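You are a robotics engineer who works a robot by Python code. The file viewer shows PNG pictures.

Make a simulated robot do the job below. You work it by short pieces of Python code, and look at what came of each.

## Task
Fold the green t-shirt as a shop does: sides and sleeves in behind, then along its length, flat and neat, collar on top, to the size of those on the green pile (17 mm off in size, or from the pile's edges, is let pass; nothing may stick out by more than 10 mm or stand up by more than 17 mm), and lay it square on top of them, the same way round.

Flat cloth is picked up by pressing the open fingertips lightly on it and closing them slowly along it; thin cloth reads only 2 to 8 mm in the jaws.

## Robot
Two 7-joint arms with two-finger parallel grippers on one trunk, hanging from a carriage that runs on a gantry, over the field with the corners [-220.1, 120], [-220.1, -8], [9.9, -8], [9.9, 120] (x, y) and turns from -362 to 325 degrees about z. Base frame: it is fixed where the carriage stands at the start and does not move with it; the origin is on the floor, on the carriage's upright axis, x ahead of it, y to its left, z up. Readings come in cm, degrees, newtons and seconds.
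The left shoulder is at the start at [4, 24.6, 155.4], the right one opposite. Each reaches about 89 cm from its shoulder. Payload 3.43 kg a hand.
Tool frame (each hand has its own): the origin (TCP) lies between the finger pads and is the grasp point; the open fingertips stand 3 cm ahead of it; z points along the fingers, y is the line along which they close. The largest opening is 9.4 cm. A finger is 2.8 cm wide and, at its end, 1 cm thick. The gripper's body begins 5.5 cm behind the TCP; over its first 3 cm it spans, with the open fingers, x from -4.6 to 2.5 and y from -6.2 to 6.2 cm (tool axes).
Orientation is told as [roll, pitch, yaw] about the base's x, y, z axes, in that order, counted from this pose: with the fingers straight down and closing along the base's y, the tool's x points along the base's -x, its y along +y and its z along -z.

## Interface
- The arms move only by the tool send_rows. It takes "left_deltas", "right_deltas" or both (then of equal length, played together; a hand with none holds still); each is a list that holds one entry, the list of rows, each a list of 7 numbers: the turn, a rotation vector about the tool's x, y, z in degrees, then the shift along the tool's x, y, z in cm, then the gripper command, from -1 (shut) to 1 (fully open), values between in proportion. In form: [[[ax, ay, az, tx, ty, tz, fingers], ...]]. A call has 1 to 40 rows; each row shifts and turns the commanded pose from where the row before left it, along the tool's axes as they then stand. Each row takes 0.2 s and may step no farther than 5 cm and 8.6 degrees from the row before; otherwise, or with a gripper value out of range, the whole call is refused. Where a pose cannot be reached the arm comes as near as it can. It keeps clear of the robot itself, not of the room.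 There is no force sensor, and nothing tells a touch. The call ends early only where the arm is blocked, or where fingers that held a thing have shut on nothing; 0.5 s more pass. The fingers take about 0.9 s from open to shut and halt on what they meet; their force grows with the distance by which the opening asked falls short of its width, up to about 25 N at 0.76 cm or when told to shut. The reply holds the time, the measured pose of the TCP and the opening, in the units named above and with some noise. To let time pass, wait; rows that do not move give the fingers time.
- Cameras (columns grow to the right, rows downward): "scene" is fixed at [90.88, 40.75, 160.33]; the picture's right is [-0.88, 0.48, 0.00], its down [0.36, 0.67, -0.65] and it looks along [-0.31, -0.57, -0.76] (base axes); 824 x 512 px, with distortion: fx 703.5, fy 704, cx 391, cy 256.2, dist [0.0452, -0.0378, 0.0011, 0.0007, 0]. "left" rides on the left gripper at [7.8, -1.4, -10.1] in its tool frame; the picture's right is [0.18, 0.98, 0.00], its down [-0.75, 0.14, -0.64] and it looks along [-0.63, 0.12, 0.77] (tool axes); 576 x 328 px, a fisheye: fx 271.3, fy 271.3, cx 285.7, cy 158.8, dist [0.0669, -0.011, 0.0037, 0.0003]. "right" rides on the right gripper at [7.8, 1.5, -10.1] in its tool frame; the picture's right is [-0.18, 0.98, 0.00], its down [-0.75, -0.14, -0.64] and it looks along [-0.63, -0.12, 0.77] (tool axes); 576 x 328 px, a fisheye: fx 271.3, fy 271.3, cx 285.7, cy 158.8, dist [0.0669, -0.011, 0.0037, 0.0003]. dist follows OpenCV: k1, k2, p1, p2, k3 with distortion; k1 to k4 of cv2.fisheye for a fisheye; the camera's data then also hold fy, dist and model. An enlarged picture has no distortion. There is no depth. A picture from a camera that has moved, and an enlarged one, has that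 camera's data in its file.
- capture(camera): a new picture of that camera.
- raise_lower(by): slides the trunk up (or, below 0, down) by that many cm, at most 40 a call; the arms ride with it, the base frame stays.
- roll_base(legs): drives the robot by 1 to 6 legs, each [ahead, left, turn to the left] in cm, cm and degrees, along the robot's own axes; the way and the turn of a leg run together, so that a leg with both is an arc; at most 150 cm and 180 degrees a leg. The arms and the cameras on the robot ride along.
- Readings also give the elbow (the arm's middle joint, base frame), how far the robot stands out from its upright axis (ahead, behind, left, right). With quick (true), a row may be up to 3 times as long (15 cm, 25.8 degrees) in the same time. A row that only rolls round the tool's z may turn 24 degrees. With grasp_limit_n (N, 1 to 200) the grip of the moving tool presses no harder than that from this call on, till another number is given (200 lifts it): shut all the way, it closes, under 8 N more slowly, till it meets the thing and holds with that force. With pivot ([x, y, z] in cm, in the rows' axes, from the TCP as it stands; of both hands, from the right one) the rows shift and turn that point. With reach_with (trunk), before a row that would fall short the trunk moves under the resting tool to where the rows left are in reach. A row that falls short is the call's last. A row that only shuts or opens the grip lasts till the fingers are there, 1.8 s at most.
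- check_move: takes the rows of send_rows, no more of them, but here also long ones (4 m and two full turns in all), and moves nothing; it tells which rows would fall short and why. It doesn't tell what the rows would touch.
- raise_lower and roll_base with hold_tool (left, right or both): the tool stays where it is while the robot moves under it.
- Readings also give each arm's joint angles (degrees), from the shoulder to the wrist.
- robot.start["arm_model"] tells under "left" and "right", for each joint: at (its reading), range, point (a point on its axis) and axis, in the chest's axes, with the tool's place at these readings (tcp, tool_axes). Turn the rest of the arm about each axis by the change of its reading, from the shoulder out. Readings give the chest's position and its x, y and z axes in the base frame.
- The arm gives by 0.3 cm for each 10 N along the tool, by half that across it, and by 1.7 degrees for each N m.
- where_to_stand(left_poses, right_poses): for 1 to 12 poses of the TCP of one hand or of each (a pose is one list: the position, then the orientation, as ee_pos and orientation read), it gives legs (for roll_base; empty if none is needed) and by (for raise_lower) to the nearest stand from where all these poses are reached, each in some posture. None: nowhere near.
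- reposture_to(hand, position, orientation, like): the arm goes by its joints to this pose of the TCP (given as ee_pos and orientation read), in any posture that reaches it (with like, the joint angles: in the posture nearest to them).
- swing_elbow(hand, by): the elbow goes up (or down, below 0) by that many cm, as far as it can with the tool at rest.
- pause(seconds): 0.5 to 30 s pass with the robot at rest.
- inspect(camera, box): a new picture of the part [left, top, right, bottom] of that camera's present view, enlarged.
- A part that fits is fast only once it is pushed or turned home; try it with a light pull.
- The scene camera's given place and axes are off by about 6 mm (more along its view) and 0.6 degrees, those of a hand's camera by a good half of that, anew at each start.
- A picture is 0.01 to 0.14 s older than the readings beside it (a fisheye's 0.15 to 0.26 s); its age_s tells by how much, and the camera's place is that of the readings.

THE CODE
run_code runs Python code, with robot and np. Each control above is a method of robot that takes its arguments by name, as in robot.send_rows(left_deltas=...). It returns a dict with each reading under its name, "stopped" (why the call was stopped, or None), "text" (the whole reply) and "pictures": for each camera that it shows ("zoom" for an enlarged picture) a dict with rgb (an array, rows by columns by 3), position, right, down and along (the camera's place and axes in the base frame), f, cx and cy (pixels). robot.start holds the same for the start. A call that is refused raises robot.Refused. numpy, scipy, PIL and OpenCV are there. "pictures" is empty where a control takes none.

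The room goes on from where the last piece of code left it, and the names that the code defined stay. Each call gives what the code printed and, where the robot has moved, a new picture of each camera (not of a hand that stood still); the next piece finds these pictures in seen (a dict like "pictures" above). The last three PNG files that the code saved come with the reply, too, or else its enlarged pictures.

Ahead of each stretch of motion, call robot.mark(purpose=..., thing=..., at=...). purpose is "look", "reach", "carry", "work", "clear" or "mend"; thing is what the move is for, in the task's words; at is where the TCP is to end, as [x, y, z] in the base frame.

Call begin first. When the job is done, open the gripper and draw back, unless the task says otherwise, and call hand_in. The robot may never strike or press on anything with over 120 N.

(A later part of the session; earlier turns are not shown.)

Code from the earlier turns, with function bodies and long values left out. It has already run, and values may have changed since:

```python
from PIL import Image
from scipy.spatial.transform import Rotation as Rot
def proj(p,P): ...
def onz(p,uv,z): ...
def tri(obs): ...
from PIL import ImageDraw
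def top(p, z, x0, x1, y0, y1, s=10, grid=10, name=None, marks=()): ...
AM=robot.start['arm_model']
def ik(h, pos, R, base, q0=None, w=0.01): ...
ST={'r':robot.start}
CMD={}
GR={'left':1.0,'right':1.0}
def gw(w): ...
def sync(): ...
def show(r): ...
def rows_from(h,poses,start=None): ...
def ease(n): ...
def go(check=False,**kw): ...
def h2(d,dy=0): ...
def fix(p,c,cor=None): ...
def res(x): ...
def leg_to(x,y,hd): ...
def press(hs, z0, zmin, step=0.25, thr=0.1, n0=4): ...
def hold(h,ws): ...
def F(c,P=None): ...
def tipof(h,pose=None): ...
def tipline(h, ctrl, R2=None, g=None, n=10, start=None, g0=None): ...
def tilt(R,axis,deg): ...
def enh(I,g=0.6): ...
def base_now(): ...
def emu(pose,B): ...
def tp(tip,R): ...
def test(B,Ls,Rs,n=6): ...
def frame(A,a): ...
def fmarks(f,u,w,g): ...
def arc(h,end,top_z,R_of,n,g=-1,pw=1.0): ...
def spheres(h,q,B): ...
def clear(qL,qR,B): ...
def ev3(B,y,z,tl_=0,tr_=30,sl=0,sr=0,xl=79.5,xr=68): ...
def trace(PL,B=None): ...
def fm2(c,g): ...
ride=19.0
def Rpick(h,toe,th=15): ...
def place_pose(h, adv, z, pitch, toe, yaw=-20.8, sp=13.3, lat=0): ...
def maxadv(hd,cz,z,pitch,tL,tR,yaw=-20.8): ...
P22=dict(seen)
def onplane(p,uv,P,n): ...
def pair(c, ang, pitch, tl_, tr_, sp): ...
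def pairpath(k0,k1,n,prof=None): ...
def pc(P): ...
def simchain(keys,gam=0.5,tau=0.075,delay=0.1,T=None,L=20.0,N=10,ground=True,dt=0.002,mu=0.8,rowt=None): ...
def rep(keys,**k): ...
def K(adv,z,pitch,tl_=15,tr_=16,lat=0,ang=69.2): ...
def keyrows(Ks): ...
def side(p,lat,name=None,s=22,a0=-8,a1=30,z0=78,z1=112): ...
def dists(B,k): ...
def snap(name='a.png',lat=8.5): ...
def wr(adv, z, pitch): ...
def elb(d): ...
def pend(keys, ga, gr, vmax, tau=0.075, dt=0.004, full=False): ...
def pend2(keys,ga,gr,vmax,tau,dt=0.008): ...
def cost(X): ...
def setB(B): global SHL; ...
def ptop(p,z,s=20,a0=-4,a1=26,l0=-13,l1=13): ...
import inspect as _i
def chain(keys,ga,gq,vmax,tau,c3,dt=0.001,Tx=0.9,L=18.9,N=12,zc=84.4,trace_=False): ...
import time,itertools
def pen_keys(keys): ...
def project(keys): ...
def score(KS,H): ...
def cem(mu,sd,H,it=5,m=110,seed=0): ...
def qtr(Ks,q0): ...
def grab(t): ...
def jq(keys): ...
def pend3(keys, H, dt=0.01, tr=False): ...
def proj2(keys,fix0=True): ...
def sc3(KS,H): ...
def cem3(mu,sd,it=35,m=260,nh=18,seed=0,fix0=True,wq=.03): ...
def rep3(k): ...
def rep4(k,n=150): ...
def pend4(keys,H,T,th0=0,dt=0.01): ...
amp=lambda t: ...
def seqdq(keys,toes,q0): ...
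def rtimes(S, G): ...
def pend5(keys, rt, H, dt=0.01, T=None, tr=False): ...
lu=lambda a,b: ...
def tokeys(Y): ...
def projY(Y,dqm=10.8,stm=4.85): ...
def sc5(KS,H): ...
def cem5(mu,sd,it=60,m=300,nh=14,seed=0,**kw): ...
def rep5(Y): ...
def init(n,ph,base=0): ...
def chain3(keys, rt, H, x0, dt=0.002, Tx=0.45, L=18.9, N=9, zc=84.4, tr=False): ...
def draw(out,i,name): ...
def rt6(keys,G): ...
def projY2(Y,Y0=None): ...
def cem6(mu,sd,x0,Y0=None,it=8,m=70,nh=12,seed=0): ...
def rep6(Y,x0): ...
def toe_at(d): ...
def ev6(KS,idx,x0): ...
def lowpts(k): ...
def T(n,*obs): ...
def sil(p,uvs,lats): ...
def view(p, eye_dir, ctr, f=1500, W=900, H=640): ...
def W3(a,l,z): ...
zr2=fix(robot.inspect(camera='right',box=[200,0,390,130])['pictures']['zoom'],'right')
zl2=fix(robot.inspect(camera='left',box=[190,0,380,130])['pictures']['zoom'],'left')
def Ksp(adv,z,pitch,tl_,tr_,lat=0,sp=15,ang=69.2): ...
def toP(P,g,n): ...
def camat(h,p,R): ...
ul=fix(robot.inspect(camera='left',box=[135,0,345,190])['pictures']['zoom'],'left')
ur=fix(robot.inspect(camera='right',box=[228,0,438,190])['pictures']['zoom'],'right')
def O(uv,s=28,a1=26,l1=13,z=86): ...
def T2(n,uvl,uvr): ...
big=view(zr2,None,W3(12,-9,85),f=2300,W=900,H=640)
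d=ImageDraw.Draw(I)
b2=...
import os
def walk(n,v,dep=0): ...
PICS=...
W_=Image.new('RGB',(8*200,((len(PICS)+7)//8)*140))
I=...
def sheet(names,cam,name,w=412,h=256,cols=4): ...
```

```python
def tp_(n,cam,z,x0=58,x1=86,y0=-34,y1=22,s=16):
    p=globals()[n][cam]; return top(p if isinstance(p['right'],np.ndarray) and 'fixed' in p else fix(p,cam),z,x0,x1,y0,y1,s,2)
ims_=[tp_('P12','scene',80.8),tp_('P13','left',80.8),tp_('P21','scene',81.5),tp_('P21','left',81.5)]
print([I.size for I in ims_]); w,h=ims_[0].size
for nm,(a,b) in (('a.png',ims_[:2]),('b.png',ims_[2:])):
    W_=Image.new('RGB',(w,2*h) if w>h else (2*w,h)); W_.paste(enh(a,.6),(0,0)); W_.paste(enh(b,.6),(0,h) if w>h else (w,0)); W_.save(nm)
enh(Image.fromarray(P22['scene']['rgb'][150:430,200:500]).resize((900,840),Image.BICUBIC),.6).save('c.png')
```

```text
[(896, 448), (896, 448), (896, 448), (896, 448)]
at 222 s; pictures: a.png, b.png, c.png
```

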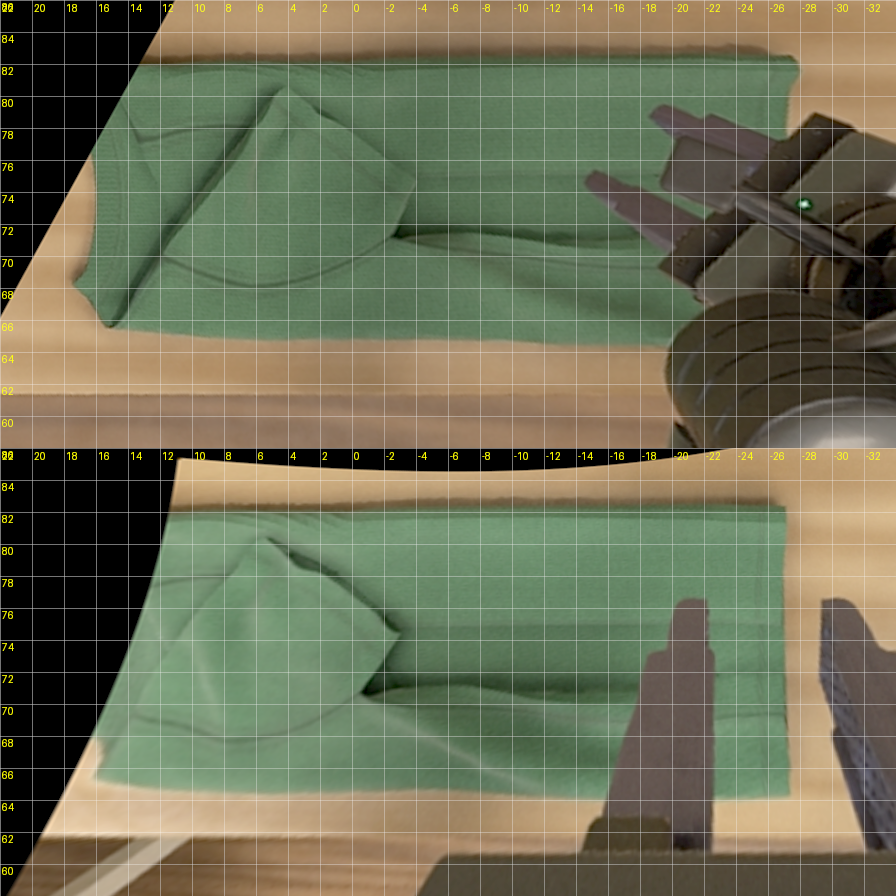

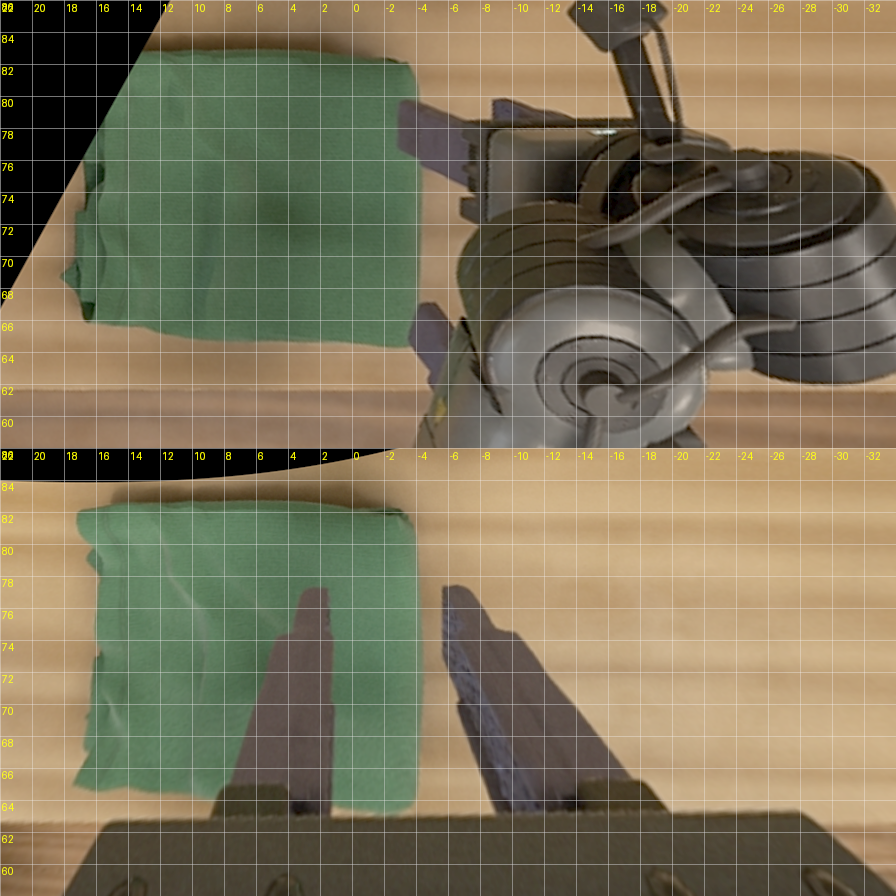

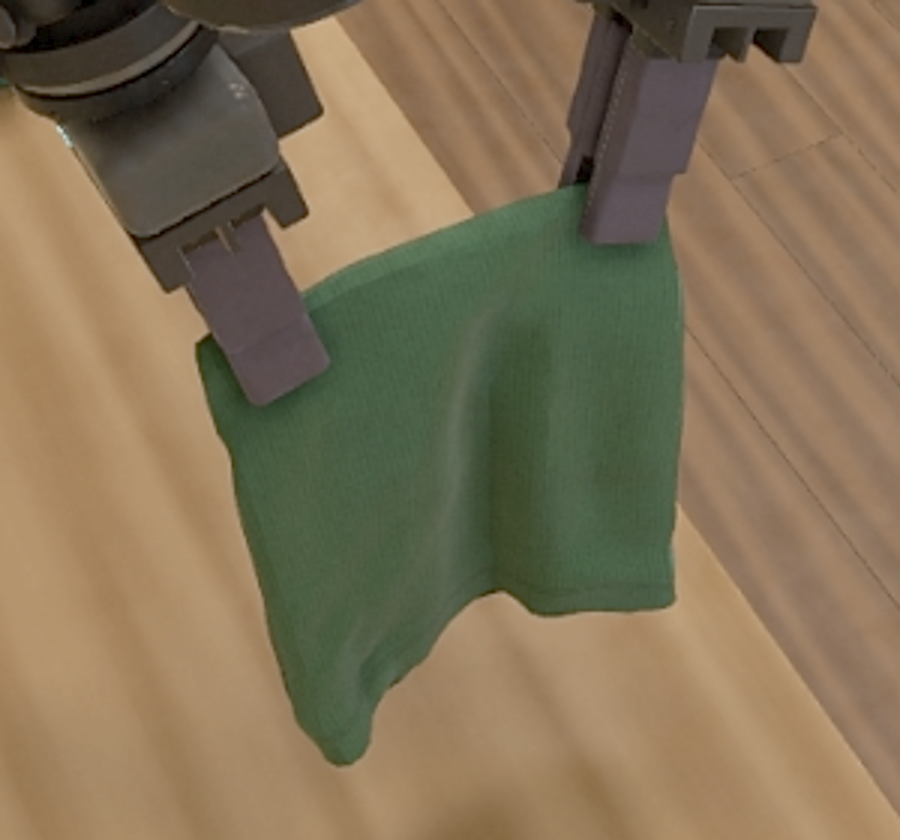

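```python
c1=view(fix(robot.inspect(camera='right',box=[345,20,435,110])['pictures']['zoom'],'right'),None,W3(1,-8,83.5),f=2200,W=700,H=600)
c2=view(zr2,None,W3(1,-8,83.5),f=1700,W=700,H=600)
c3=view(fix(robot.inspect(camera='left',box=[140,10,230,100])['pictures']['zoom'],'left'),None,W3(1,8,83.5),f=2200,W=700,H=600)
c4=view(zl2,None,W3(1,8,83.5),f=1700,W=700,H=600)
def grid(img):
    I=enh(Image.fromarray(img),.5); d=ImageDraw.Draw(I,'RGBA')
    for u in range(0,I.size[0],100): d.line([(u,0),(u,I.size[1])],fill=(255,255,255,40)); d.text((u+2,2),str(u),fill='yellow')
    for u in range(0,I.size[1],100): d.line([(0,u),(I.size[0],u)],fill=(255,255,255,40)); d.text((2,u+2),str(u),fill='yellow')
    return I
grid(np.hstack([c1['rgb'],c2['rgb']])).save('a.png'); grid(np.hstack([c3['rgb'],c4['rgb']])).save('b.png')
```

```text
at 222 s; pictures: a.png, b.png
```

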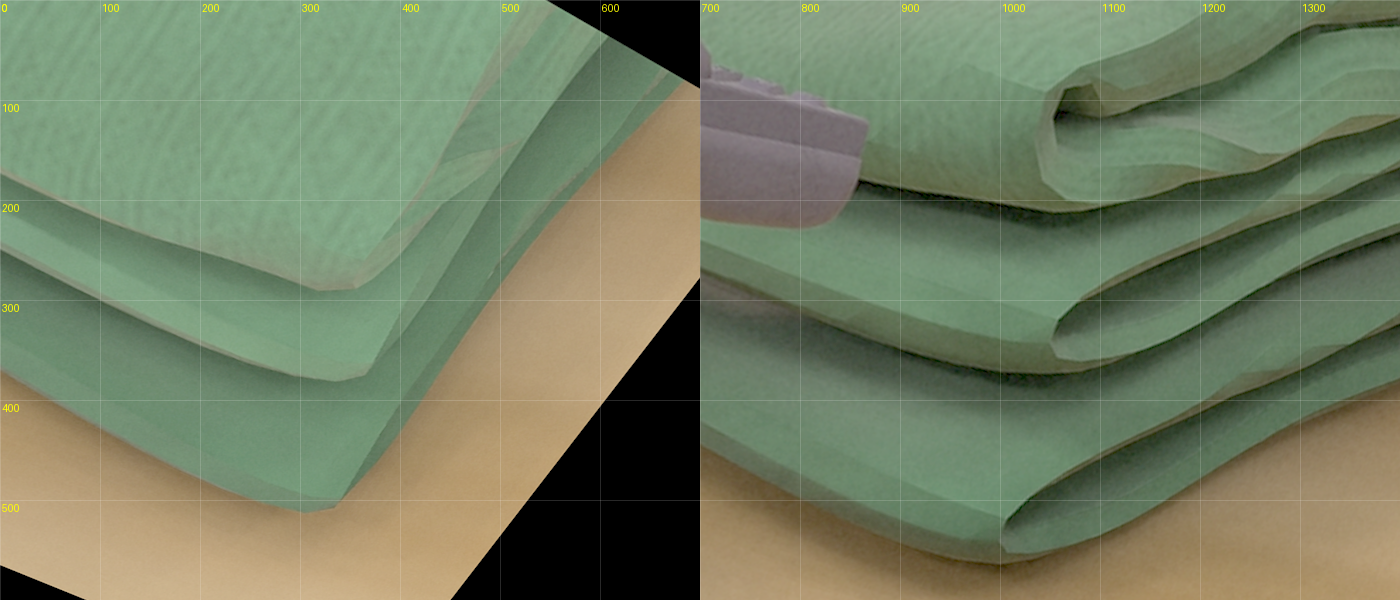

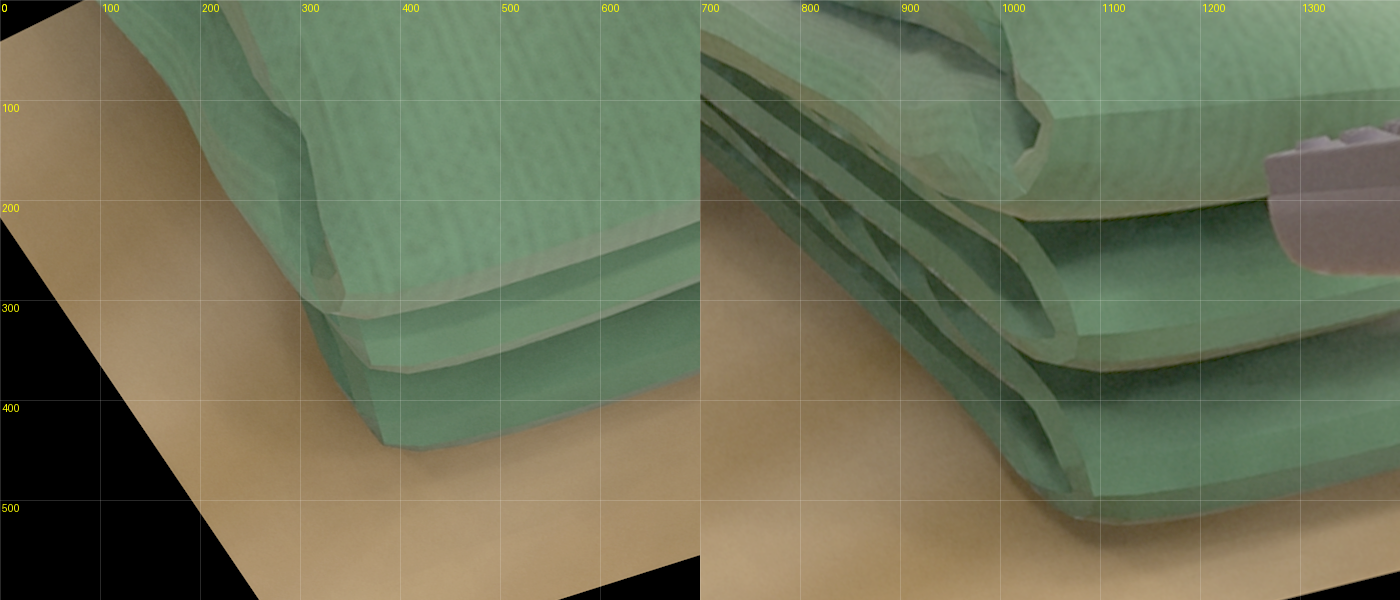

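```python
T('pile top R',(c1,(367,372)),(c2,(354,335)));T('pile low R',(c1,(338,503)),(c2,(302,530)));T('packet R',(c1,(355,285)),(c2,(354,120)))
T('pile top L',(c3,(370,366)),(c4,(376,337)));T('pile low L',(c3,(385,444)),(c4,(393,497)));T('packet L',(c3,(343,295)),(c4,(352,120)))
T('pile far R top?',(b2,(533,358)),(big,(615,343)));T('pile far R b',(b2,(568,385)),(big,(590,408)))
for z in (80.5,81.5,82.6,83.6): print(z,pc(onz(b2,[(530,345),(568,385),(430,695),(330,690)],z)).tolist())
```

```text
pile top R [ 0.2 -8.8 83.5] [0.03, 0.03]
pile low R [-0.7 -8.9 81.5] [0.0, 0.0]
packet R [-0.  -8.9 86.1] [0.13, 0.13]
pile top L [ 0.1  8.2 83.5] [0.01, 0.01]
pile low L [-0.1  8.1 81.4] [0.01, 0.01]
packet L [-0.3  8.8 86.3] [0.0, 0.0]
pile far R top? [ 14.8 -10.2  84.3] [0.16, 0.16]
pile far R b [ 15.  -10.2  83.5] [0.57, 0.57]
80.5 [[19.4, -9.2, 80.5], [18.7, -9.9, 80.5], [12.7, -9.6, 80.5], [12.5, -8.4, 80.5]]
81.5 [[18.3, -9.5, 81.5], [17.6, -10.2, 81.5], [11.8, -9.8, 81.5], [11.6, -8.7, 81.5]]
82.6 [[17.0, -9.8, 82.6], [16.4, -10.4, 82.6], [10.8, -10.1, 82.6], [10.6, -9.0, 82.6]]
83.6 [[15.9, -10.0, 83.6], [15.3, -10.6, 83.6], [10.0, -10.3, 83.6], [9.8, -9.3, 83.6]]
at 222 s; pictures: none, as the robot has not moved
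```

```python
def LF(adv,z,pitch,w,tl_=14,tr_=20,lat=-.1,sp=9.):
    p=np.radians(pitch); return Ksp(adv+w/2*np.cos(p),z+w/2*np.sin(p),pitch,tl_,tr_,lat,sp)
Kp=LF(-2.4,84.95,70,5); Pp=pair(*Kp); print(dists(base_now(),Kp),lowpts(Kp))
Km=LF(-4.5,88,64,5,10,14,sp=11)
def curve(Ps,n,g=None,prof=None):
    # smooth path through pose sets Ps (first = present), Bezier on positions and rotation vectors
    from math import comb
    o={}
    for h in Ps[0]:
        p0,R0=CMD[h]; pts=[p0]+[P[h][0] for P in Ps]; rv=[np.zeros(3)]+[Rot.from_matrix(R0.T@P[h][1]).as_rotvec() for P in Ps]; m=len(Ps); g0=GR[h]; g1=g0 if g is None else (g[h] if isinstance(g,dict) else g); o[h]=[]
        for s in (ease(n) if prof is None else prof):
            b=[comb(m,i)*s**i*(1-s)**(m-i) for i in range(m+1)]
            o[h].append((sum(x*y for x,y in zip(b,pts)),R0@Rot.from_rotvec(sum(x*y for x,y in zip(b,rv))).as_matrix(),g0+(g1-g0)*min(1,s*1.5)))
    return o
def chk(PL):
    t=robot.check_move(**{h+'_deltas':[rows_from(h,PL[h])] for h in PL})['text']
    mx={h:(np.linalg.norm(np.array(rows_from(h,PL[h]))[:,3:6],axis=1).max().round(1),np.linalg.norm(np.array(rows_from(h,PL[h]))[:,:3],axis=1).max().round(1)) for h in PL}
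    print(t,mx); return 'every row is in reach' in t
PL=curve([pair(*Km),Pp],9,gw(5)); _=trace(PL); chk(PL)
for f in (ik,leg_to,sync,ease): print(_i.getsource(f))
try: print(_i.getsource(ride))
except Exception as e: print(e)
```

```text
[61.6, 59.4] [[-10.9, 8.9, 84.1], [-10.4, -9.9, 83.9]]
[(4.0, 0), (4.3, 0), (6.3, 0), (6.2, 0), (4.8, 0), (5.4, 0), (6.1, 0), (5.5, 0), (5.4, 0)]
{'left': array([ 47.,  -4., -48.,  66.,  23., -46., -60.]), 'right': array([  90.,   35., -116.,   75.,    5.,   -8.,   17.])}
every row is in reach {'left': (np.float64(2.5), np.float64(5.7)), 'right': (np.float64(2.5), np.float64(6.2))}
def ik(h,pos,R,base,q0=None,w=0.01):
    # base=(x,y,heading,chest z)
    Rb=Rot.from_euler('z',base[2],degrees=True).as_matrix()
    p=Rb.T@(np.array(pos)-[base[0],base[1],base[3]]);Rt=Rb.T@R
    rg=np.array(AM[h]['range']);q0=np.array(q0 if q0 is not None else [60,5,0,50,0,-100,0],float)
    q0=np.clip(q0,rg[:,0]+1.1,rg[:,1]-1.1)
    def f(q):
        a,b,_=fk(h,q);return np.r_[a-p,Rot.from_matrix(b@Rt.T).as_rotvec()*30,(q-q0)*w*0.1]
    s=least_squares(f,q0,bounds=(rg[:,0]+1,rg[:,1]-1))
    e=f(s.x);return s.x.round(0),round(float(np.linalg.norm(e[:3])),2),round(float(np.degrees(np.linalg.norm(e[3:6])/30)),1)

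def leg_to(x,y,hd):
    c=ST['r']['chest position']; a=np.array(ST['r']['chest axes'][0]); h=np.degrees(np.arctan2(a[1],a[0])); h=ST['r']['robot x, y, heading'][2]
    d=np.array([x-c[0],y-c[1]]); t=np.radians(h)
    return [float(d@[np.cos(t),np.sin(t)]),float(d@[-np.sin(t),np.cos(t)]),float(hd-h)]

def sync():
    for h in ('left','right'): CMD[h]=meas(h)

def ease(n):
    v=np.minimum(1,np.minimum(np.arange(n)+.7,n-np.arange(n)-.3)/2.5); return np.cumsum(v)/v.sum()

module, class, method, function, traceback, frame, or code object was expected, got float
at 222 s; pictures: scene
```

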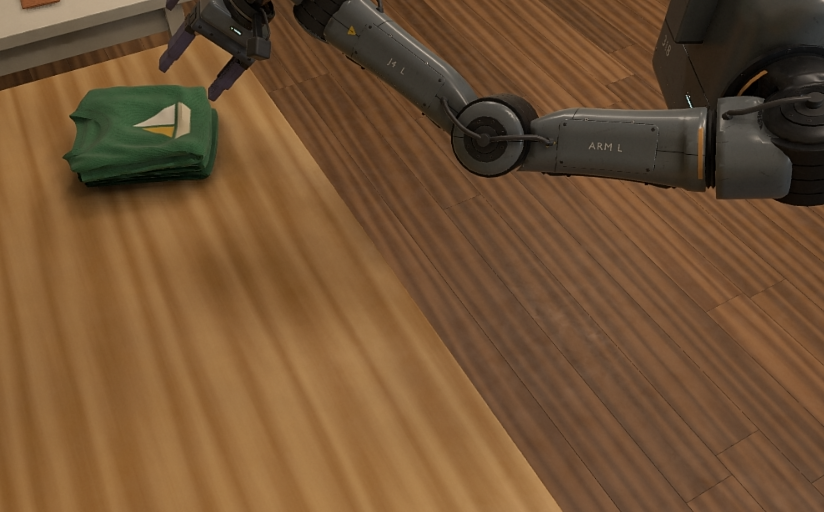

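```python
robot.mark(purpose='mend',thing='green t-shirt',at=[float(v) for v in PL['right'][-1][0].round(1)])
r=go(**PL)
def prof_view(h,lat,name=None,a0=-7,a1=7,z0=82,z1=92,s=55):
    box={'left':[170,20,400,200],'right':[180,20,410,200]}[h]
    p=fix(robot.inspect(camera=h,box=box)['pictures']['zoom'],h); return p,side(p,lat,name,s=s,a0=a0,a1=a1,z0=z0,z1=z1)
pl_,I1=prof_view('left',5.7); pr_,I2=prof_view('right',-5.9)
W_=Image.new('RGB',(1540,550)); W_.paste(I1,(0,0)); W_.paste(I2,(770,0)); W_.save('a.png')
```

```text
t 224.1 stopped None chest [9.94, -7.69, 110.03] base [9.56, -7.82, -29.8]
  left [73.01, -48.5, 88.32] [70.4, -4.7, -124.0] w 4.95 q [46.3, -4.3, -47.2, 66.4, 23.6, -45.9, -61.9]
  right [69.36, -58.54, 88.24] [-71.2, -6.8, 88.1] w 4.95 q [89.6, 35.2, -115.4, 74.8, 5.1, -8.2, 16.6]
  err left [-0.11 -0.01  0.03]
  err right [-0.02  0.03 -0.02]
at 224 s; pictures: scene, right, left, a.png
```

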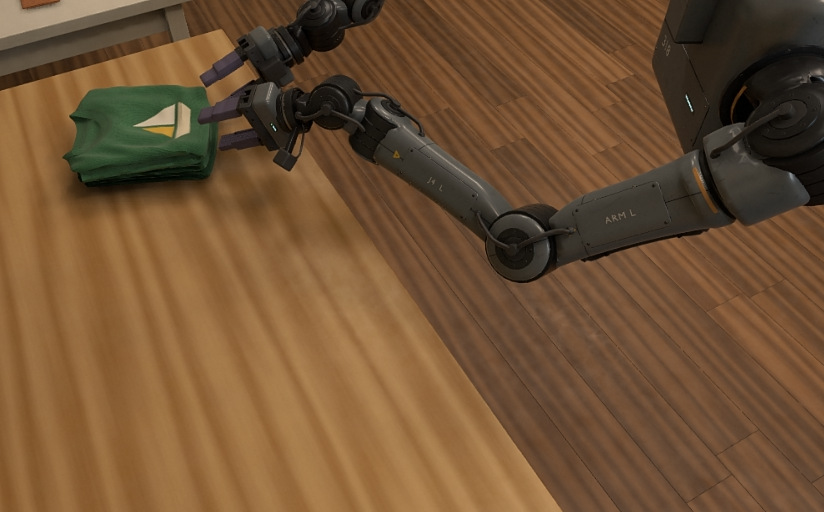

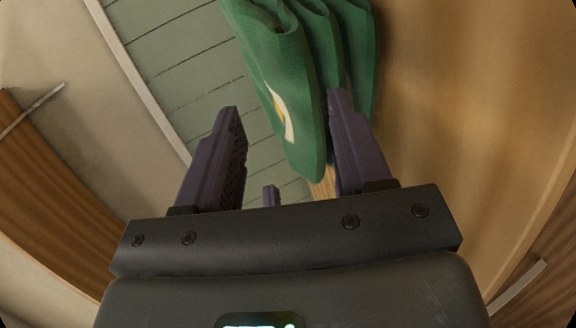

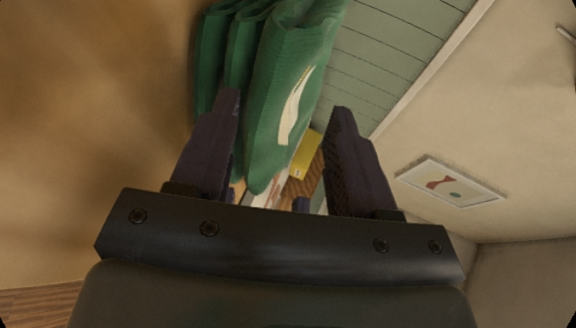

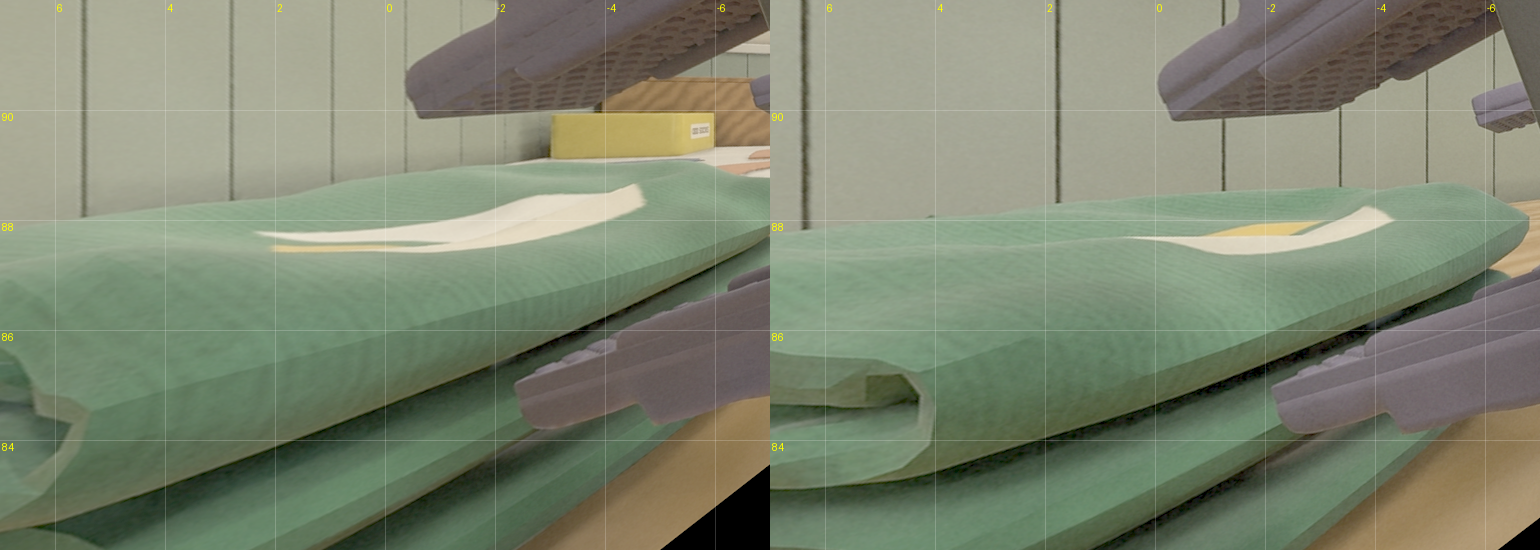

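```python
PL={'left':[],'right':[]}
def add(PL,k,g):
    P=pair(*k)
    for h in PL: PL[h].append((P[h][0],P[h][1],g))
for a,z in ((-1.9,84.72),(-1.1,84.6),(-.2,84.6),(.5,84.85),(1.1,85.15),(1.4,85.3)): add(PL,LF(a,z,70,5),gw(5))
for w,wa in ((4.1,4.8),(3.2,4.0),(2.3,3.1),(1.4,2.2)): add(PL,LF(1.4,85.3,70,wa),gw(w))
for wa in (1.4,.8,.7,.7): add(PL,LF(1.4,85.3,70,wa),-1)
Kg=LF(1.4,85.3,70,.7)
robot.mark(purpose='mend',thing='green t-shirt',at=[float(v) for v in PL['right'][-1][0].round(1)])
r=go(**PL); snap()
```

```text
t 227.0 stopped None chest [9.94, -7.68, 109.98] base [9.56, -7.82, -29.8]
  left [75.95, -49.56, 86.64] [70.4, -4.7, -124.0] w 0.72 q [49.4, -6.7, -44.9, 55.9, 19.7, -39.6, -59.1]
  right [72.2, -59.69, 86.67] [-71.2, -6.8, 88.2] w 0.57 q [87.0, 29.3, -115.9, 63.7, 6.3, -3.4, 18.3]
  err left [-0.03  0.02  0.02]
  err right [-0.05 -0.03  0.08]
at 227 s; pictures: scene, right, left, a.png, b.png
```

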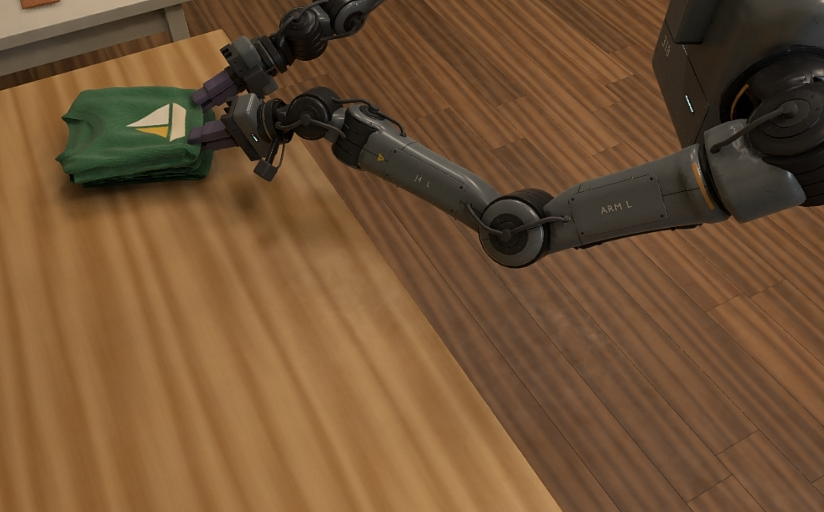

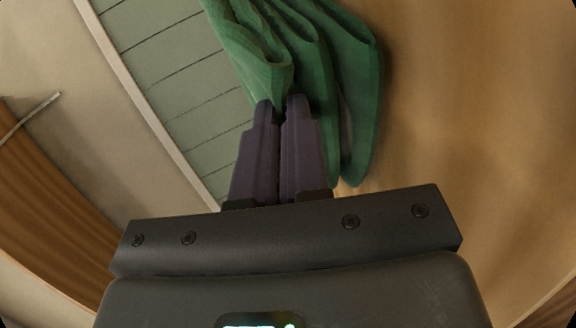

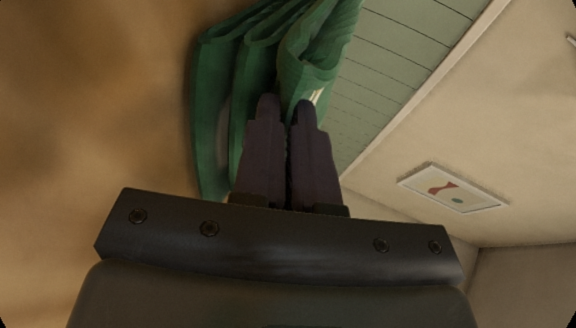

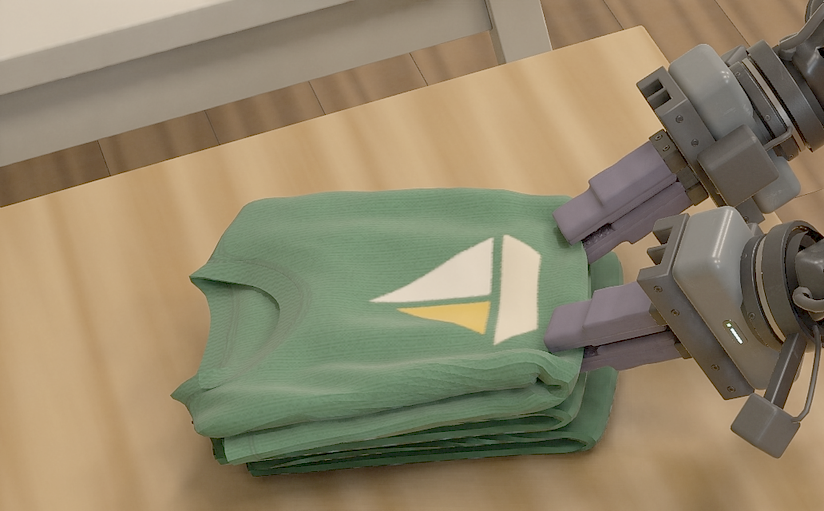

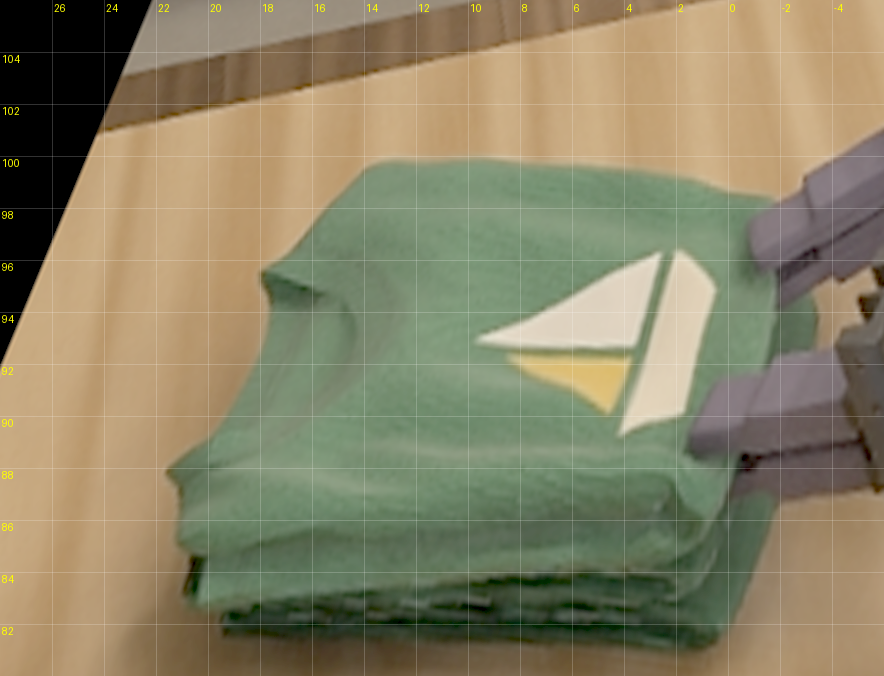

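```python
def K0_(x,y,z,pitch,tl_=14,tr_=20,sp=9.,ang=0): return [[x,y,z],ang,pitch,tl_,tr_,sp]
def feas(Ks,B,q=None):
    q=dict(q or {h:np.array(ST['r'][h+'_joint angles']) for h in ('left','right')}); o=[]
    for k in Ks:
        P=pair(*k); e=0
        for h in q: s=ik(h,P[h][0],P[h][1],B,q0=q[h]); q[h]=s[0]; e=max(e,s[1]+s[2]/3)
        o.append((round(float(clear(q['left'],q['right'],B)[0]),1),round(e,1)))
    return o,q
lay=[K0_(75,-20,106,20,ang=35),K0_(73,5,106,-20),K0_(73,14,99,-35),K0_(73,-2.7,81.7,-40)]
pin=[K0_(73,11.5,81.3,-12,10,20,12),K0_(73,-6,96,0,10,20,12),K0_(73,-24.5,81,15,10,20,12)]
t0=time.time()
for hd in (-30,-22,-12):
  for zc in (110,120,130):
    B=(9.9,-7.66,hd,zc); a,q=feas(lay,B); b,_=feas(pin,B,q); print(hd,zc,a,b)
print(time.time()-t0)
```

```text
-30 110 [(7.9, 5.3), (-3.2, 14.5), (-3.0, 12.1), (2.4, 4.4)] [(8.6, 14.3), (3.3, 7.5), (5.0, 0)]
-30 120 [(3.2, 7.5), (-0.1, 11.0), (1.5, 9.9), (5.4, 0)] [(11.1, 13.8), (4.9, 5.4), (6.2, 0)]
-30 130 [(7.7, 5.8), (3.9, 8.0), (5.8, 10.1), (5.1, 2.1)] [(3.7, 14.0), (-1.2, 5.2), (5.0, 0.4)]
-22 110 [(6.4, 1.8), (-4.9, 11.6), (-4.1, 9.3), (2.2, 1.4)] [(5.7, 9.8), (2.6, 4.2), (5.4, 0)]
-22 120 [(7.3, 3.4), (-0.6, 8.0), (0.9, 6.8), (1.6, 0.3)] [(7.9, 9.6), (3.2, 1.6), (2.0, 0.3)]
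-22 130 [(6.9, 2.2), (2.2, 5.1), (4.6, 5.3), (2.6, 4.1)] [(3.7, 10.1), (-2.0, 1.2), (3.6, 3.6)]
-12 110 [(6.4, 0), (-5.2, 7.8), (-5.4, 5.8), (-0.0, 2.2)] [(3.0, 4.2), (2.0, 0), (1.9, 2.8)]
-12 120 [(5.9, 0), (-4.4, 3.9), (-1.1, 3.0), (2.7, 4.5)] [(4.6, 4.2), (2.5, 0), (2.4, 4.6)]
-12 130 [(5.5, 0), (0.6, 1.2), (1.0, 0), (1.4, 8.0)] [(3.9, 4.9), (-1.9, 0), (2.6, 7.7)]
4.24914813041687
at 227 s; pictures: none, as the robot has not moved
```

```python
Q0=[{'left':np.array([50,-5,-30,50,0,-80,-60.]),'right':np.array([70,20,-60,50,-30,-50,60.])},{'left':np.array([50,0,0,50,0,-90,-90.]),'right':np.array([50,10,-10,60,0,-90,90.])}]
def best_at(k,B):
    P=pair(*k); c={}
    for h in P:
        c[h]=[s[0] for s in (ik(h,P[h][0],P[h][1],B,q0=q[h]) for q in Q0) if s[1]<.15 and s[2]<1]
        if not c[h]: return None
    return max(float(clear(a,b,B)[0]) for a in c['left'] for b in c['right'])
t0=time.time()
tests={'pinch':K0_(73,0,81.3,0,10,20,12),'lay':K0_(73,0,81.7,-35),'touch':K0_(73,0,99,-20),'top':K0_(73,0,96,0,10,20,12)}
for zc in (118,132):
  for hd in (-35,-22,-10):
    print('z',zc,'hd',hd)
    for nm,k in tests.items():
        row=[]
        for dy in (-22,-14,-6,2,10,18):
            k2=[[k[0][0],dy,k[0][2]]]+k[1:]; v=best_at(k2,(9.9,0,hd,zc)); row.append('  -  ' if v is None else '%5.1f'%v)
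        print('   %-6s'%nm,' '.join(row))
print(time.time()-t0)
```

```text
z 118 hd -35
   pinch    6.3   3.0   -     -     -     -  
   lay      -     -     4.9   -     -     -  
   touch    -     -     -     -     -     -  
   top      5.4   -     -     -     -     -  
z 118 hd -22
   pinch    -     -     3.7   -     -     -  
   lay      -     -     -     2.3   4.5   -  
   touch    -     -     -     -     -     -  
   top      -     4.3   5.3   -     -     -  
z 118 hd -10
   pinch    -     -     -     1.0   -     -  
   lay      -     -     -     -     -     0.5
   touch    -     -     -     -     -     -  
   top      -     -     -     1.1   -     -  
z 132 hd -35
   pinch    -     -     -     -     -     -  
   lay      -     -     -     -     -     -  
   touch    -     4.1   -     -     -     -  
   top      6.3   3.2   -     -     -     -  
z 132 hd -22
   pinch    -     -     -     -     -     -  
   lay      -     -     -     -     -     -  
   touch    -     -     2.0   5.4   -     -  
   top      -     -     2.8   -     -     -  
z 132 hd -10
   pinch    -     -     -     -     -     -  
   lay      -     -     -     -     -     -  
   touch    -     -     -     -     0.7  -0.3
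   top      -     -     -     1.2   -     -  
13.129523277282715
at 227 s; pictures: none, as the robot has not moved
```

```python
t0=time.time()
tests={'pinch':K0_(71.8,0,81.3,0,6,20,12),'lay':K0_(71.8,0,81.7,-30),'touch':K0_(71.8,0,99,-10),'top':K0_(71.8,0,91,0,6,20,12)}
for zc in (116,122,127):
  for hd in (-30,-24):
    print('z',zc,'hd',hd)
    for nm,k in tests.items():
        row=[]
        for dy in (-20,-16,-12,-8,-4,0,4,8):
            k2=[[k[0][0],dy,k[0][2]]]+k[1:]; v=best_at(k2,(9.9,0,hd,zc)); row.append('  -  ' if v is None else '%5.1f'%v)
        print('   %-6s'%nm,' '.join(row))
print(time.time()-t0)
print(open('printed.txt').read()[:300]); print(sorted(os.listdir('pics'))[:10],len(os.listdir('pics')))
```

```text
z 116 hd -30
   pinch    6.2   3.4   4.5   -     -     -     -     -  
   lay      -     -     -     5.2   5.8   -     -     -  
   touch    -     -     -     -     -     -     -     -  
   top      3.6   7.2   -     -     -     -     -     -  
z 116 hd -24
   pinch    -     5.8   3.7   1.2  -1.5   -     -     -  
   lay      -     -     -     -     3.4   5.3   -     -  
   touch    -     -     -     -     -     -     -     -  
   top      4.6   2.9   7.4   -     -     -     -     -  
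z 122 hd -30
   pinch    6.3   6.5   3.5   1.6   -     -     -     -  
   lay      -     -     -     -     4.9   5.6   6.1   -  
   touch    -     5.7   -     -     -     -     -     -  
   top      5.4   2.1   -     -     -     -     -     -  
z 122 hd -24
   pinch    -     5.0   6.0   3.4   1.0  -0.3   -     -  
   lay      -     -     -     -     -     4.9   4.6   5.8
   touch    -     -     4.3   -     -     -     -     -  
   top      3.3   4.9   2.0   -     -     -     -     -  
z 127 hd -30
   pinch    -     6.2   6.4   5.0   -     -     -     -  
   lay      -     -     -     -     -     5.9   -     -  
   touch    -     5.0   6.0   -     -     -     -     -  
   top      6.7   4.7   2.7  -0.8   -     -     -     -  
z 127 hd -24
   pinch    -     -     5.5   6.1   5.1   5.8   -     -  
   lay      -     -     -     -     -     -     4.4   4.3
   touch    -     -     3.9   5.8   -     -     -     -  
   top      -     5.9   4.3   2.5   3.1   -     -     -  
21.68504285812378

['000_left.json', '000_left.png', '000_right.json', '000_right.png', '000_scene.json', '000_scene.png', '001_left.json', '001_left.png', '001_right.json', '001_right.png'] 724
at 227 s; pictures: none, as the robot has not moved
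```

```python
def Kl(k0,k1,s): return [np.array(a,float)+(np.array(b,float)-np.array(a,float))*s for a,b in zip(k0,k1)]
def kpath(Ks,n,g=-1,prof=None):
    from math import comb
    o={'left':[],'right':[]}; m=len(Ks)-1
    for s in (ease(n) if prof is None else prof):
        b=[comb(m,i)*s**i*(1-s)**(m-i) for i in range(m+1)]
        k=[sum(w*np.array(Kk[j],float) for w,Kk in zip(b,Ks)) for j in range(6)]; P=pair(*k)
        for h in o: o[h].append((P[h][0],P[h][1],g))
    return o
Ku=Ksp(5.5,98,58,14,20,-.1,9)
PL1=kpath([Kg,Ksp(4.5,90,68,14,20,-.1,9),Ku],7); q=trace(PL1)
# after the trunk has risen 17 cm
B1=(9.9,-7.66,-29.8,127.)
Ku2=Ksp(5.5,115,58,14,20,-.1,9); print(Ku2)
for Kt in (K0_(71.8,-12,106,-25,8,24),K0_(71.8,-14,105,-15,4,26),K0_(70,-10,104,-30,8,22)):
    PL2=kpath([Ku2,[[76,-34,110],38,15,8,24,9],Kt],16); o,q2=feas([[*Kl(Ku2,Kt,s)] for s in np.linspace(0,1,7)],B1,q); print(o,q2)
```

```text
[(6.3, 0), (6.7, 0), (6.9, 0), (5.5, 0), (6.7, 0), (5.5, 0), (6.6, 0)]
{'left': array([ 67., -13., -27.,  44.,   4., -55., -59.]), 'right': array([ 101.,   20., -114.,   48.,  -19.,   14.,   29.])}
[[np.float64(80.40603052393726), np.float64(-56.846570860884356), 115], 69.2, 58, 14, 20, 9]
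[(6.6, 0), (6.7, 0), (6.0, 0), (6.0, 0), (5.7, 0), (6.0, 2.0), (2.6, 5.5)] {'left': array([  86.,    3.,   -2.,    3.,  -43., -114., -109.]), 'right': array([ 89.,  -7., -81.,  68., -64.,  -5., 138.])}
[(6.6, 0), (5.5, 0), (5.5, 0), (6.2, 0), (4.6, 1.7), (5.8, 1.4), (4.2, 4.7)] {'left': array([  85.,    5.,   11.,    3.,  -70., -114.,  -84.]), 'right': array([ 93.,  -8., -86.,  69., -66.,  -9., 139.])}
[(6.6, 0), (5.7, 0), (5.2, 0), (5.5, 0), (5.4, 0), (6.2, 3.5), (2.5, 7.1)] {'left': array([  83.,    3.,   -6.,    3.,  -44., -114., -107.]), 'right': array([ 85.,  -5., -81.,  72., -61.,  -4., 140.])}
at 227 s; pictures: none, as the robot has not moved
```

```python
t0=time.time(); print('dy      ',(-28,-24,-20,-16,-12,-8,-4,0,4,8))
for zc,hd in ((127,-24),(127,-30),(133,-26)):
    print('z',zc,'hd',hd)
    for z,pt,tl_,tr_ in ((103,35,4,28),(103,15,-2,32),(103,-10,-2,32),(103,-35,4,28),(92,10,8,24),(92,-20,8,24),(82,0,12,22),(82,-20,12,22)):
        row=[]
        for dy in (-28,-24,-20,-16,-12,-8,-4,0,4,8):
            v=best_at(K0_(71.8,dy,z,pt,tl_,tr_),(9.9,0,hd,zc)); row.append('  -  ' if v is None else '%5.1f'%v)
        print('  %3d %3d'%(z,pt),' '.join(row))
print(time.time()-t0)
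```

```text
dy       (-28, -24, -20, -16, -12, -8, -4, 0, 4, 8)
z 127 hd -24
  103  35   5.5   1.0  -0.5   -     -     -     -     -     -     -  
  103  15   5.2   4.4   2.2   0.1   -     -     -     -     -     -  
  103 -10   -     -     4.4   5.1   5.4   -     -     -     -     -  
  103 -35   -     -     -     -     -     -     -     -     -     -  
   92  10   -     -     5.5   3.5   1.0  -0.8   -     -     -     -  
   92 -20   -     -     -     -     3.7   2.9   5.0   5.6   -     -  
   82   0   -     -     -     -     4.2   4.6   4.9   0.6   -     -  
   82 -20   -     -     -     -     -     -     3.7   4.8   2.7   -  
z 127 hd -30
  103  35   1.8  -0.4  -1.8   -     -     -     -     -     -     -  
  103  15   5.0   2.9   0.8   -     -     -     -     -     -     -  
  103 -10   -     4.2   4.9   -     -     -     -     -     -     -  
  103 -35   -     -     -     -     -     -     -     -     -     -  
   92  10   4.3   5.3   3.2   1.4  -0.1   -     -     -     -     -  
   92 -20   -     -     -     4.9   4.7   5.9   5.8   -     -     -  
   82   0   -     -     -     5.8   5.6   2.8   -     -     -     -  
   82 -20   -     -     -     -     -     4.7   5.2   2.8   -     -  
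z 133 hd -26
  103  35   5.9   5.7  -0.9  -3.6  -5.6  -5.4   -     -     -     -  
  103  15   5.5   5.1   2.5   1.4  -0.6  -2.6   -     -     -     -  
  103 -10   -     -     4.9   3.2   -     -     -     -     -     -  
  103 -35   -     -     -     -     -     4.8   -     -     -     -  
   92  10   -     -     5.8   5.7   2.2  -0.1  -2.4   -     -     -  
   92 -20   -     -     -     -     -     5.0   4.0   5.0   -     -  
   82   0   -     -     -     -     -     4.6   5.2   -     -     -  
   82 -20   -     -     -     -     -     -     -     4.7   -     -  
27.75041151046753
at 227 s; pictures: none, as the robot has not moved
```

```python
BF=(9.9,24.5,-26,133.)
Kt=K0_(71.8,24.5-8,104,-35,4,28); Kend=K0_(71.8,24.5-24,91.5,20,10,24)
print([best_at(Kl(Kt,Kend,s),BF) for s in np.linspace(0,1,6)])
robot.mark(purpose='mend',thing='green t-shirt',at=[float(v) for v in PL1['right'][-1][0].round(1)])
if chk(PL1):
    r=go(**PL1)
    robot.mark(purpose='mend',thing='green t-shirt',at=[float(v) for v in (CMD['right'][0]+[0,0,23]).round(1)])
    r=robot.raise_lower(by=23); show(r); sync()
```

```text
[4.4, 4.5, 5.3, 5.6, 5.5, 4.7]
every row is in reach {'left': (np.float64(3.0), np.float64(3.1)), 'right': (np.float64(3.0), np.float64(3.1))}
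t 229.4 stopped None chest [9.93, -7.68, 110.05] base [9.56, -7.82, -29.8]
  left [79.86, -51.06, 99.56] [58.8, -7.7, -122.8] w 0.69 q [67.0, -12.9, -27.8, 44.9, 3.0, -54.9, -58.1]
  right [76.14, -61.24, 99.56] [-59.5, -10.6, 86.2] w 0.54 q [100.8, 19.9, -113.6, 47.9, -19.0, 14.3, 28.4]
  err left [-0.09  0.02  0.02]
  err right [-0.07 -0.08  0.07]
t 232.9 stopped None chest [9.94, -7.68, 133.05] base [9.56, -7.82, -29.8]
  left [79.83, -51.11, 122.48] [58.8, -7.7, -122.7] w 0.69 q [66.9, -13.1, -27.6, 44.8, 3.6, -54.8, -58.8]
  right [76.17, -61.2, 122.49] [-59.5, -10.6, 86.2] w 0.54 q [100.9, 19.8, -114.1, 47.9, -18.6, 14.3, 28.8]
at 233 s; pictures: scene, right, left
```

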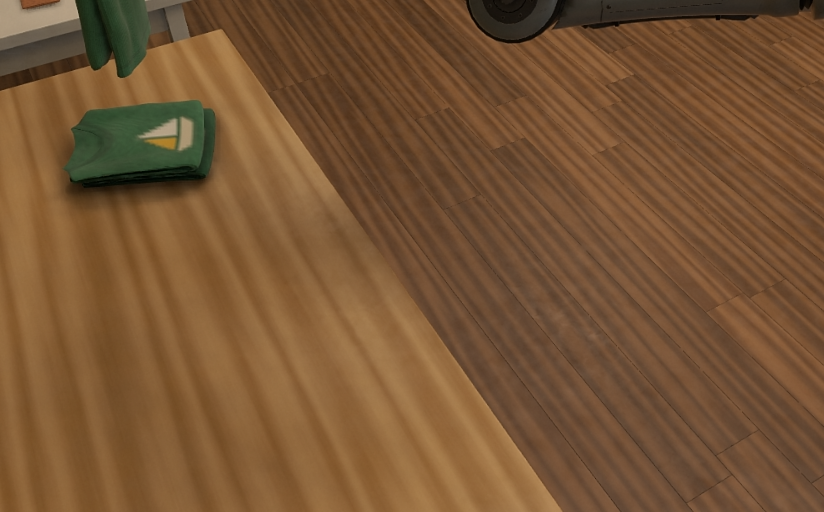

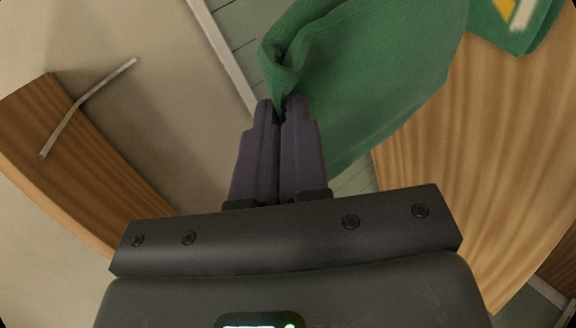

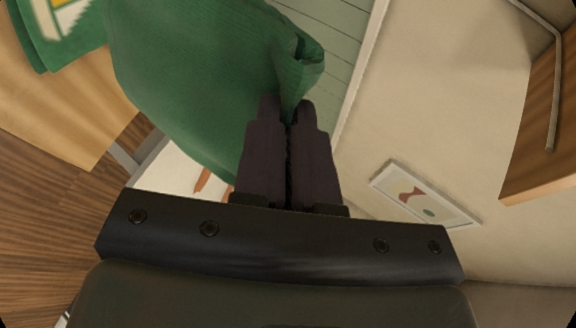

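```python
def Kto(k,Bfrom,Bto):
    # the same arm posture, seen from another stand
    a=np.radians(Bto[2]-Bfrom[2]); d=np.array(k[0][:2])-np.array(Bfrom[:2]); c,s=np.cos(a),np.sin(a)
    return [[Bto[0]+c*d[0]-s*d[1],Bto[1]+s*d[0]+c*d[1],k[0][2]+Bto[3]-Bfrom[3]],k[1]+Bto[2]-Bfrom[2]]+list(k[2:])
Bn=base_now(); Kt0=Kto(Kt,BF,Bn); Ku2=Ksp(5.5,121,58,14,20,-.1,9)
Kmid=[[75,-42,113],35,15,6,26,9]
PL=kpath([Ku2,Kmid,Kt0],20); q=trace(PL); ok_=chk(PL); print(leg_to(*BF[:3]))
```

```text
[(5.9, 0), (6.4, 0), (5.7, 0), (5.7, 0), (5.6, 0), (6.2, 0), (5.1, 0), (5.0, 0), (5.7, 0), (5.4, 0), (5.2, 0), (5.5, 0), (5.7, 0.01), (5.2, 0.18), (5.1, 0.2), (3.1, 0.06), (4.8, 0), (5.4, 0), (5.0, 0), (5.3, 0)]
{'left': array([  80.,   -7.,  -14.,    3.,  -42., -112., -103.]), 'right': array([ 75.,  10., -82.,  80., -49.,  -8., 133.])}
left hand would fall short: row 14 (row 14: the arm is stretched; short by 0.9 cm and 3.0 degrees; another posture of the arm reaches the last pose; with reach_with the robot looks for a place from which the rows are in reach) {'left': (np.float64(2.2), np.float64(7.1)), 'right': (np.float64(2.9), np.float64(7.1))}
[-16.02733268400149, 27.904813330971013, 3.8000000000000007]
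at 234 s; pictures: scene
```

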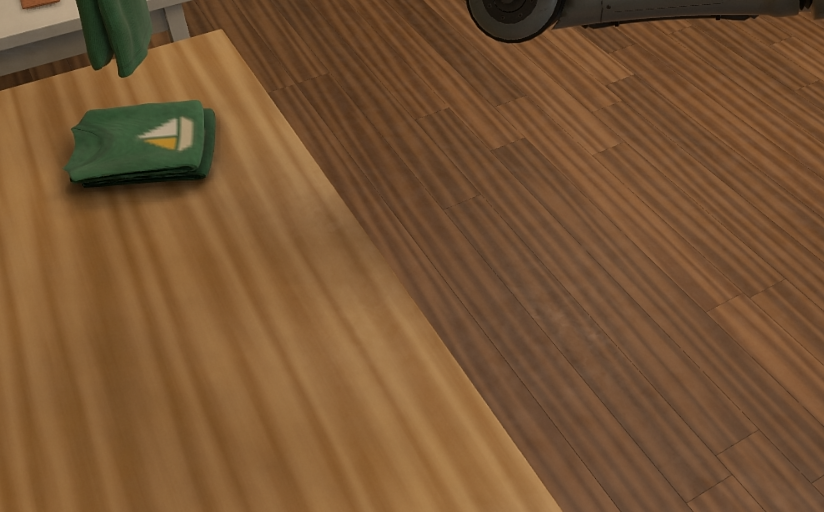

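```python
import copy; AM=copy.deepcopy(AM)
for h in AM: AM[h]['range'][3][0]=17.5; AM[h]['range'][5]=[-111,111]; AM[h]['range'][4]=[-80,80]
def scan(Bs,poses,dys,x=71.8,sp=9):
    print('dy                 ',' '.join('%5d'%d for d in dys))
    for zc,hd in Bs:
        print('z',zc,'hd',hd)
        for z,pt,tl_,tr_ in poses:
            row=[best_at(K0_(x,dy,z,pt,tl_,tr_,sp),(9.9,0,hd,zc)) for dy in dys]
            print('  %3d %3d %3d %3d  '%(z,pt,tl_,tr_),' '.join('  -  ' if v is None else '%5.1f'%v for v in row))
scan(((133,-26),(133,-33),(133,-40)),((104,-35,2,30),(104,-20,2,30),(104,0,2,30),(91.5,0,8,26),(91.5,20,8,26)),(-36,-32,-28,-24,-20,-16,-12,-8,-4,0))
```

```text
dy                    -36   -32   -28   -24   -20   -16   -12    -8    -4     0
z 133 hd -26
  104 -35   2  30     -     -     -     -     -     -     -     -     -     -  
  104 -20   2  30     -     -     -     -     -     4.6   -     -     -     -  
  104   0   2  30     -     -     -     5.7   4.5   5.7   -     -     -     -  
   91   0   8  26     -     -     -     -     -     6.2   4.8   2.7   3.2   -  
   91  20   8  26     -     -     -     5.4   5.9   5.8   6.4  -1.9  -5.0   -  
z 133 hd -33
  104 -35   2  30     -     -     -     -     -     -     -     -     -     -  
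  104 -20   2  30     -     -     -     -     5.6   -     -     -     -     -  
  104   0   2  30     -     -     6.1   4.2   -     -     -     -     -     -  
   91   0   8  26     -     -     -     -     6.1   5.1   2.7   -     -     -  
   91  20   8  26     -     -     5.8   6.0   6.1   1.0  -2.0   -     -     -  
z 133 hd -40
  104 -35   2  30     -     -     -     -     -     -     -     -     -     -  
  104 -20   2  30     -     -     -     -     -     -     -     -     -     -  
  104   0   2  30     -     5.8   5.5   -     -     -     -     -     -     -  
   91   0   8  26     -     -     6.1   6.4   5.7   5.0   -     -     -     -  
   91  20   8  26     -     6.5   6.4   6.6   0.7   -     -     -     -     -
at 234 s; pictures: none, as the robot has not moved
```

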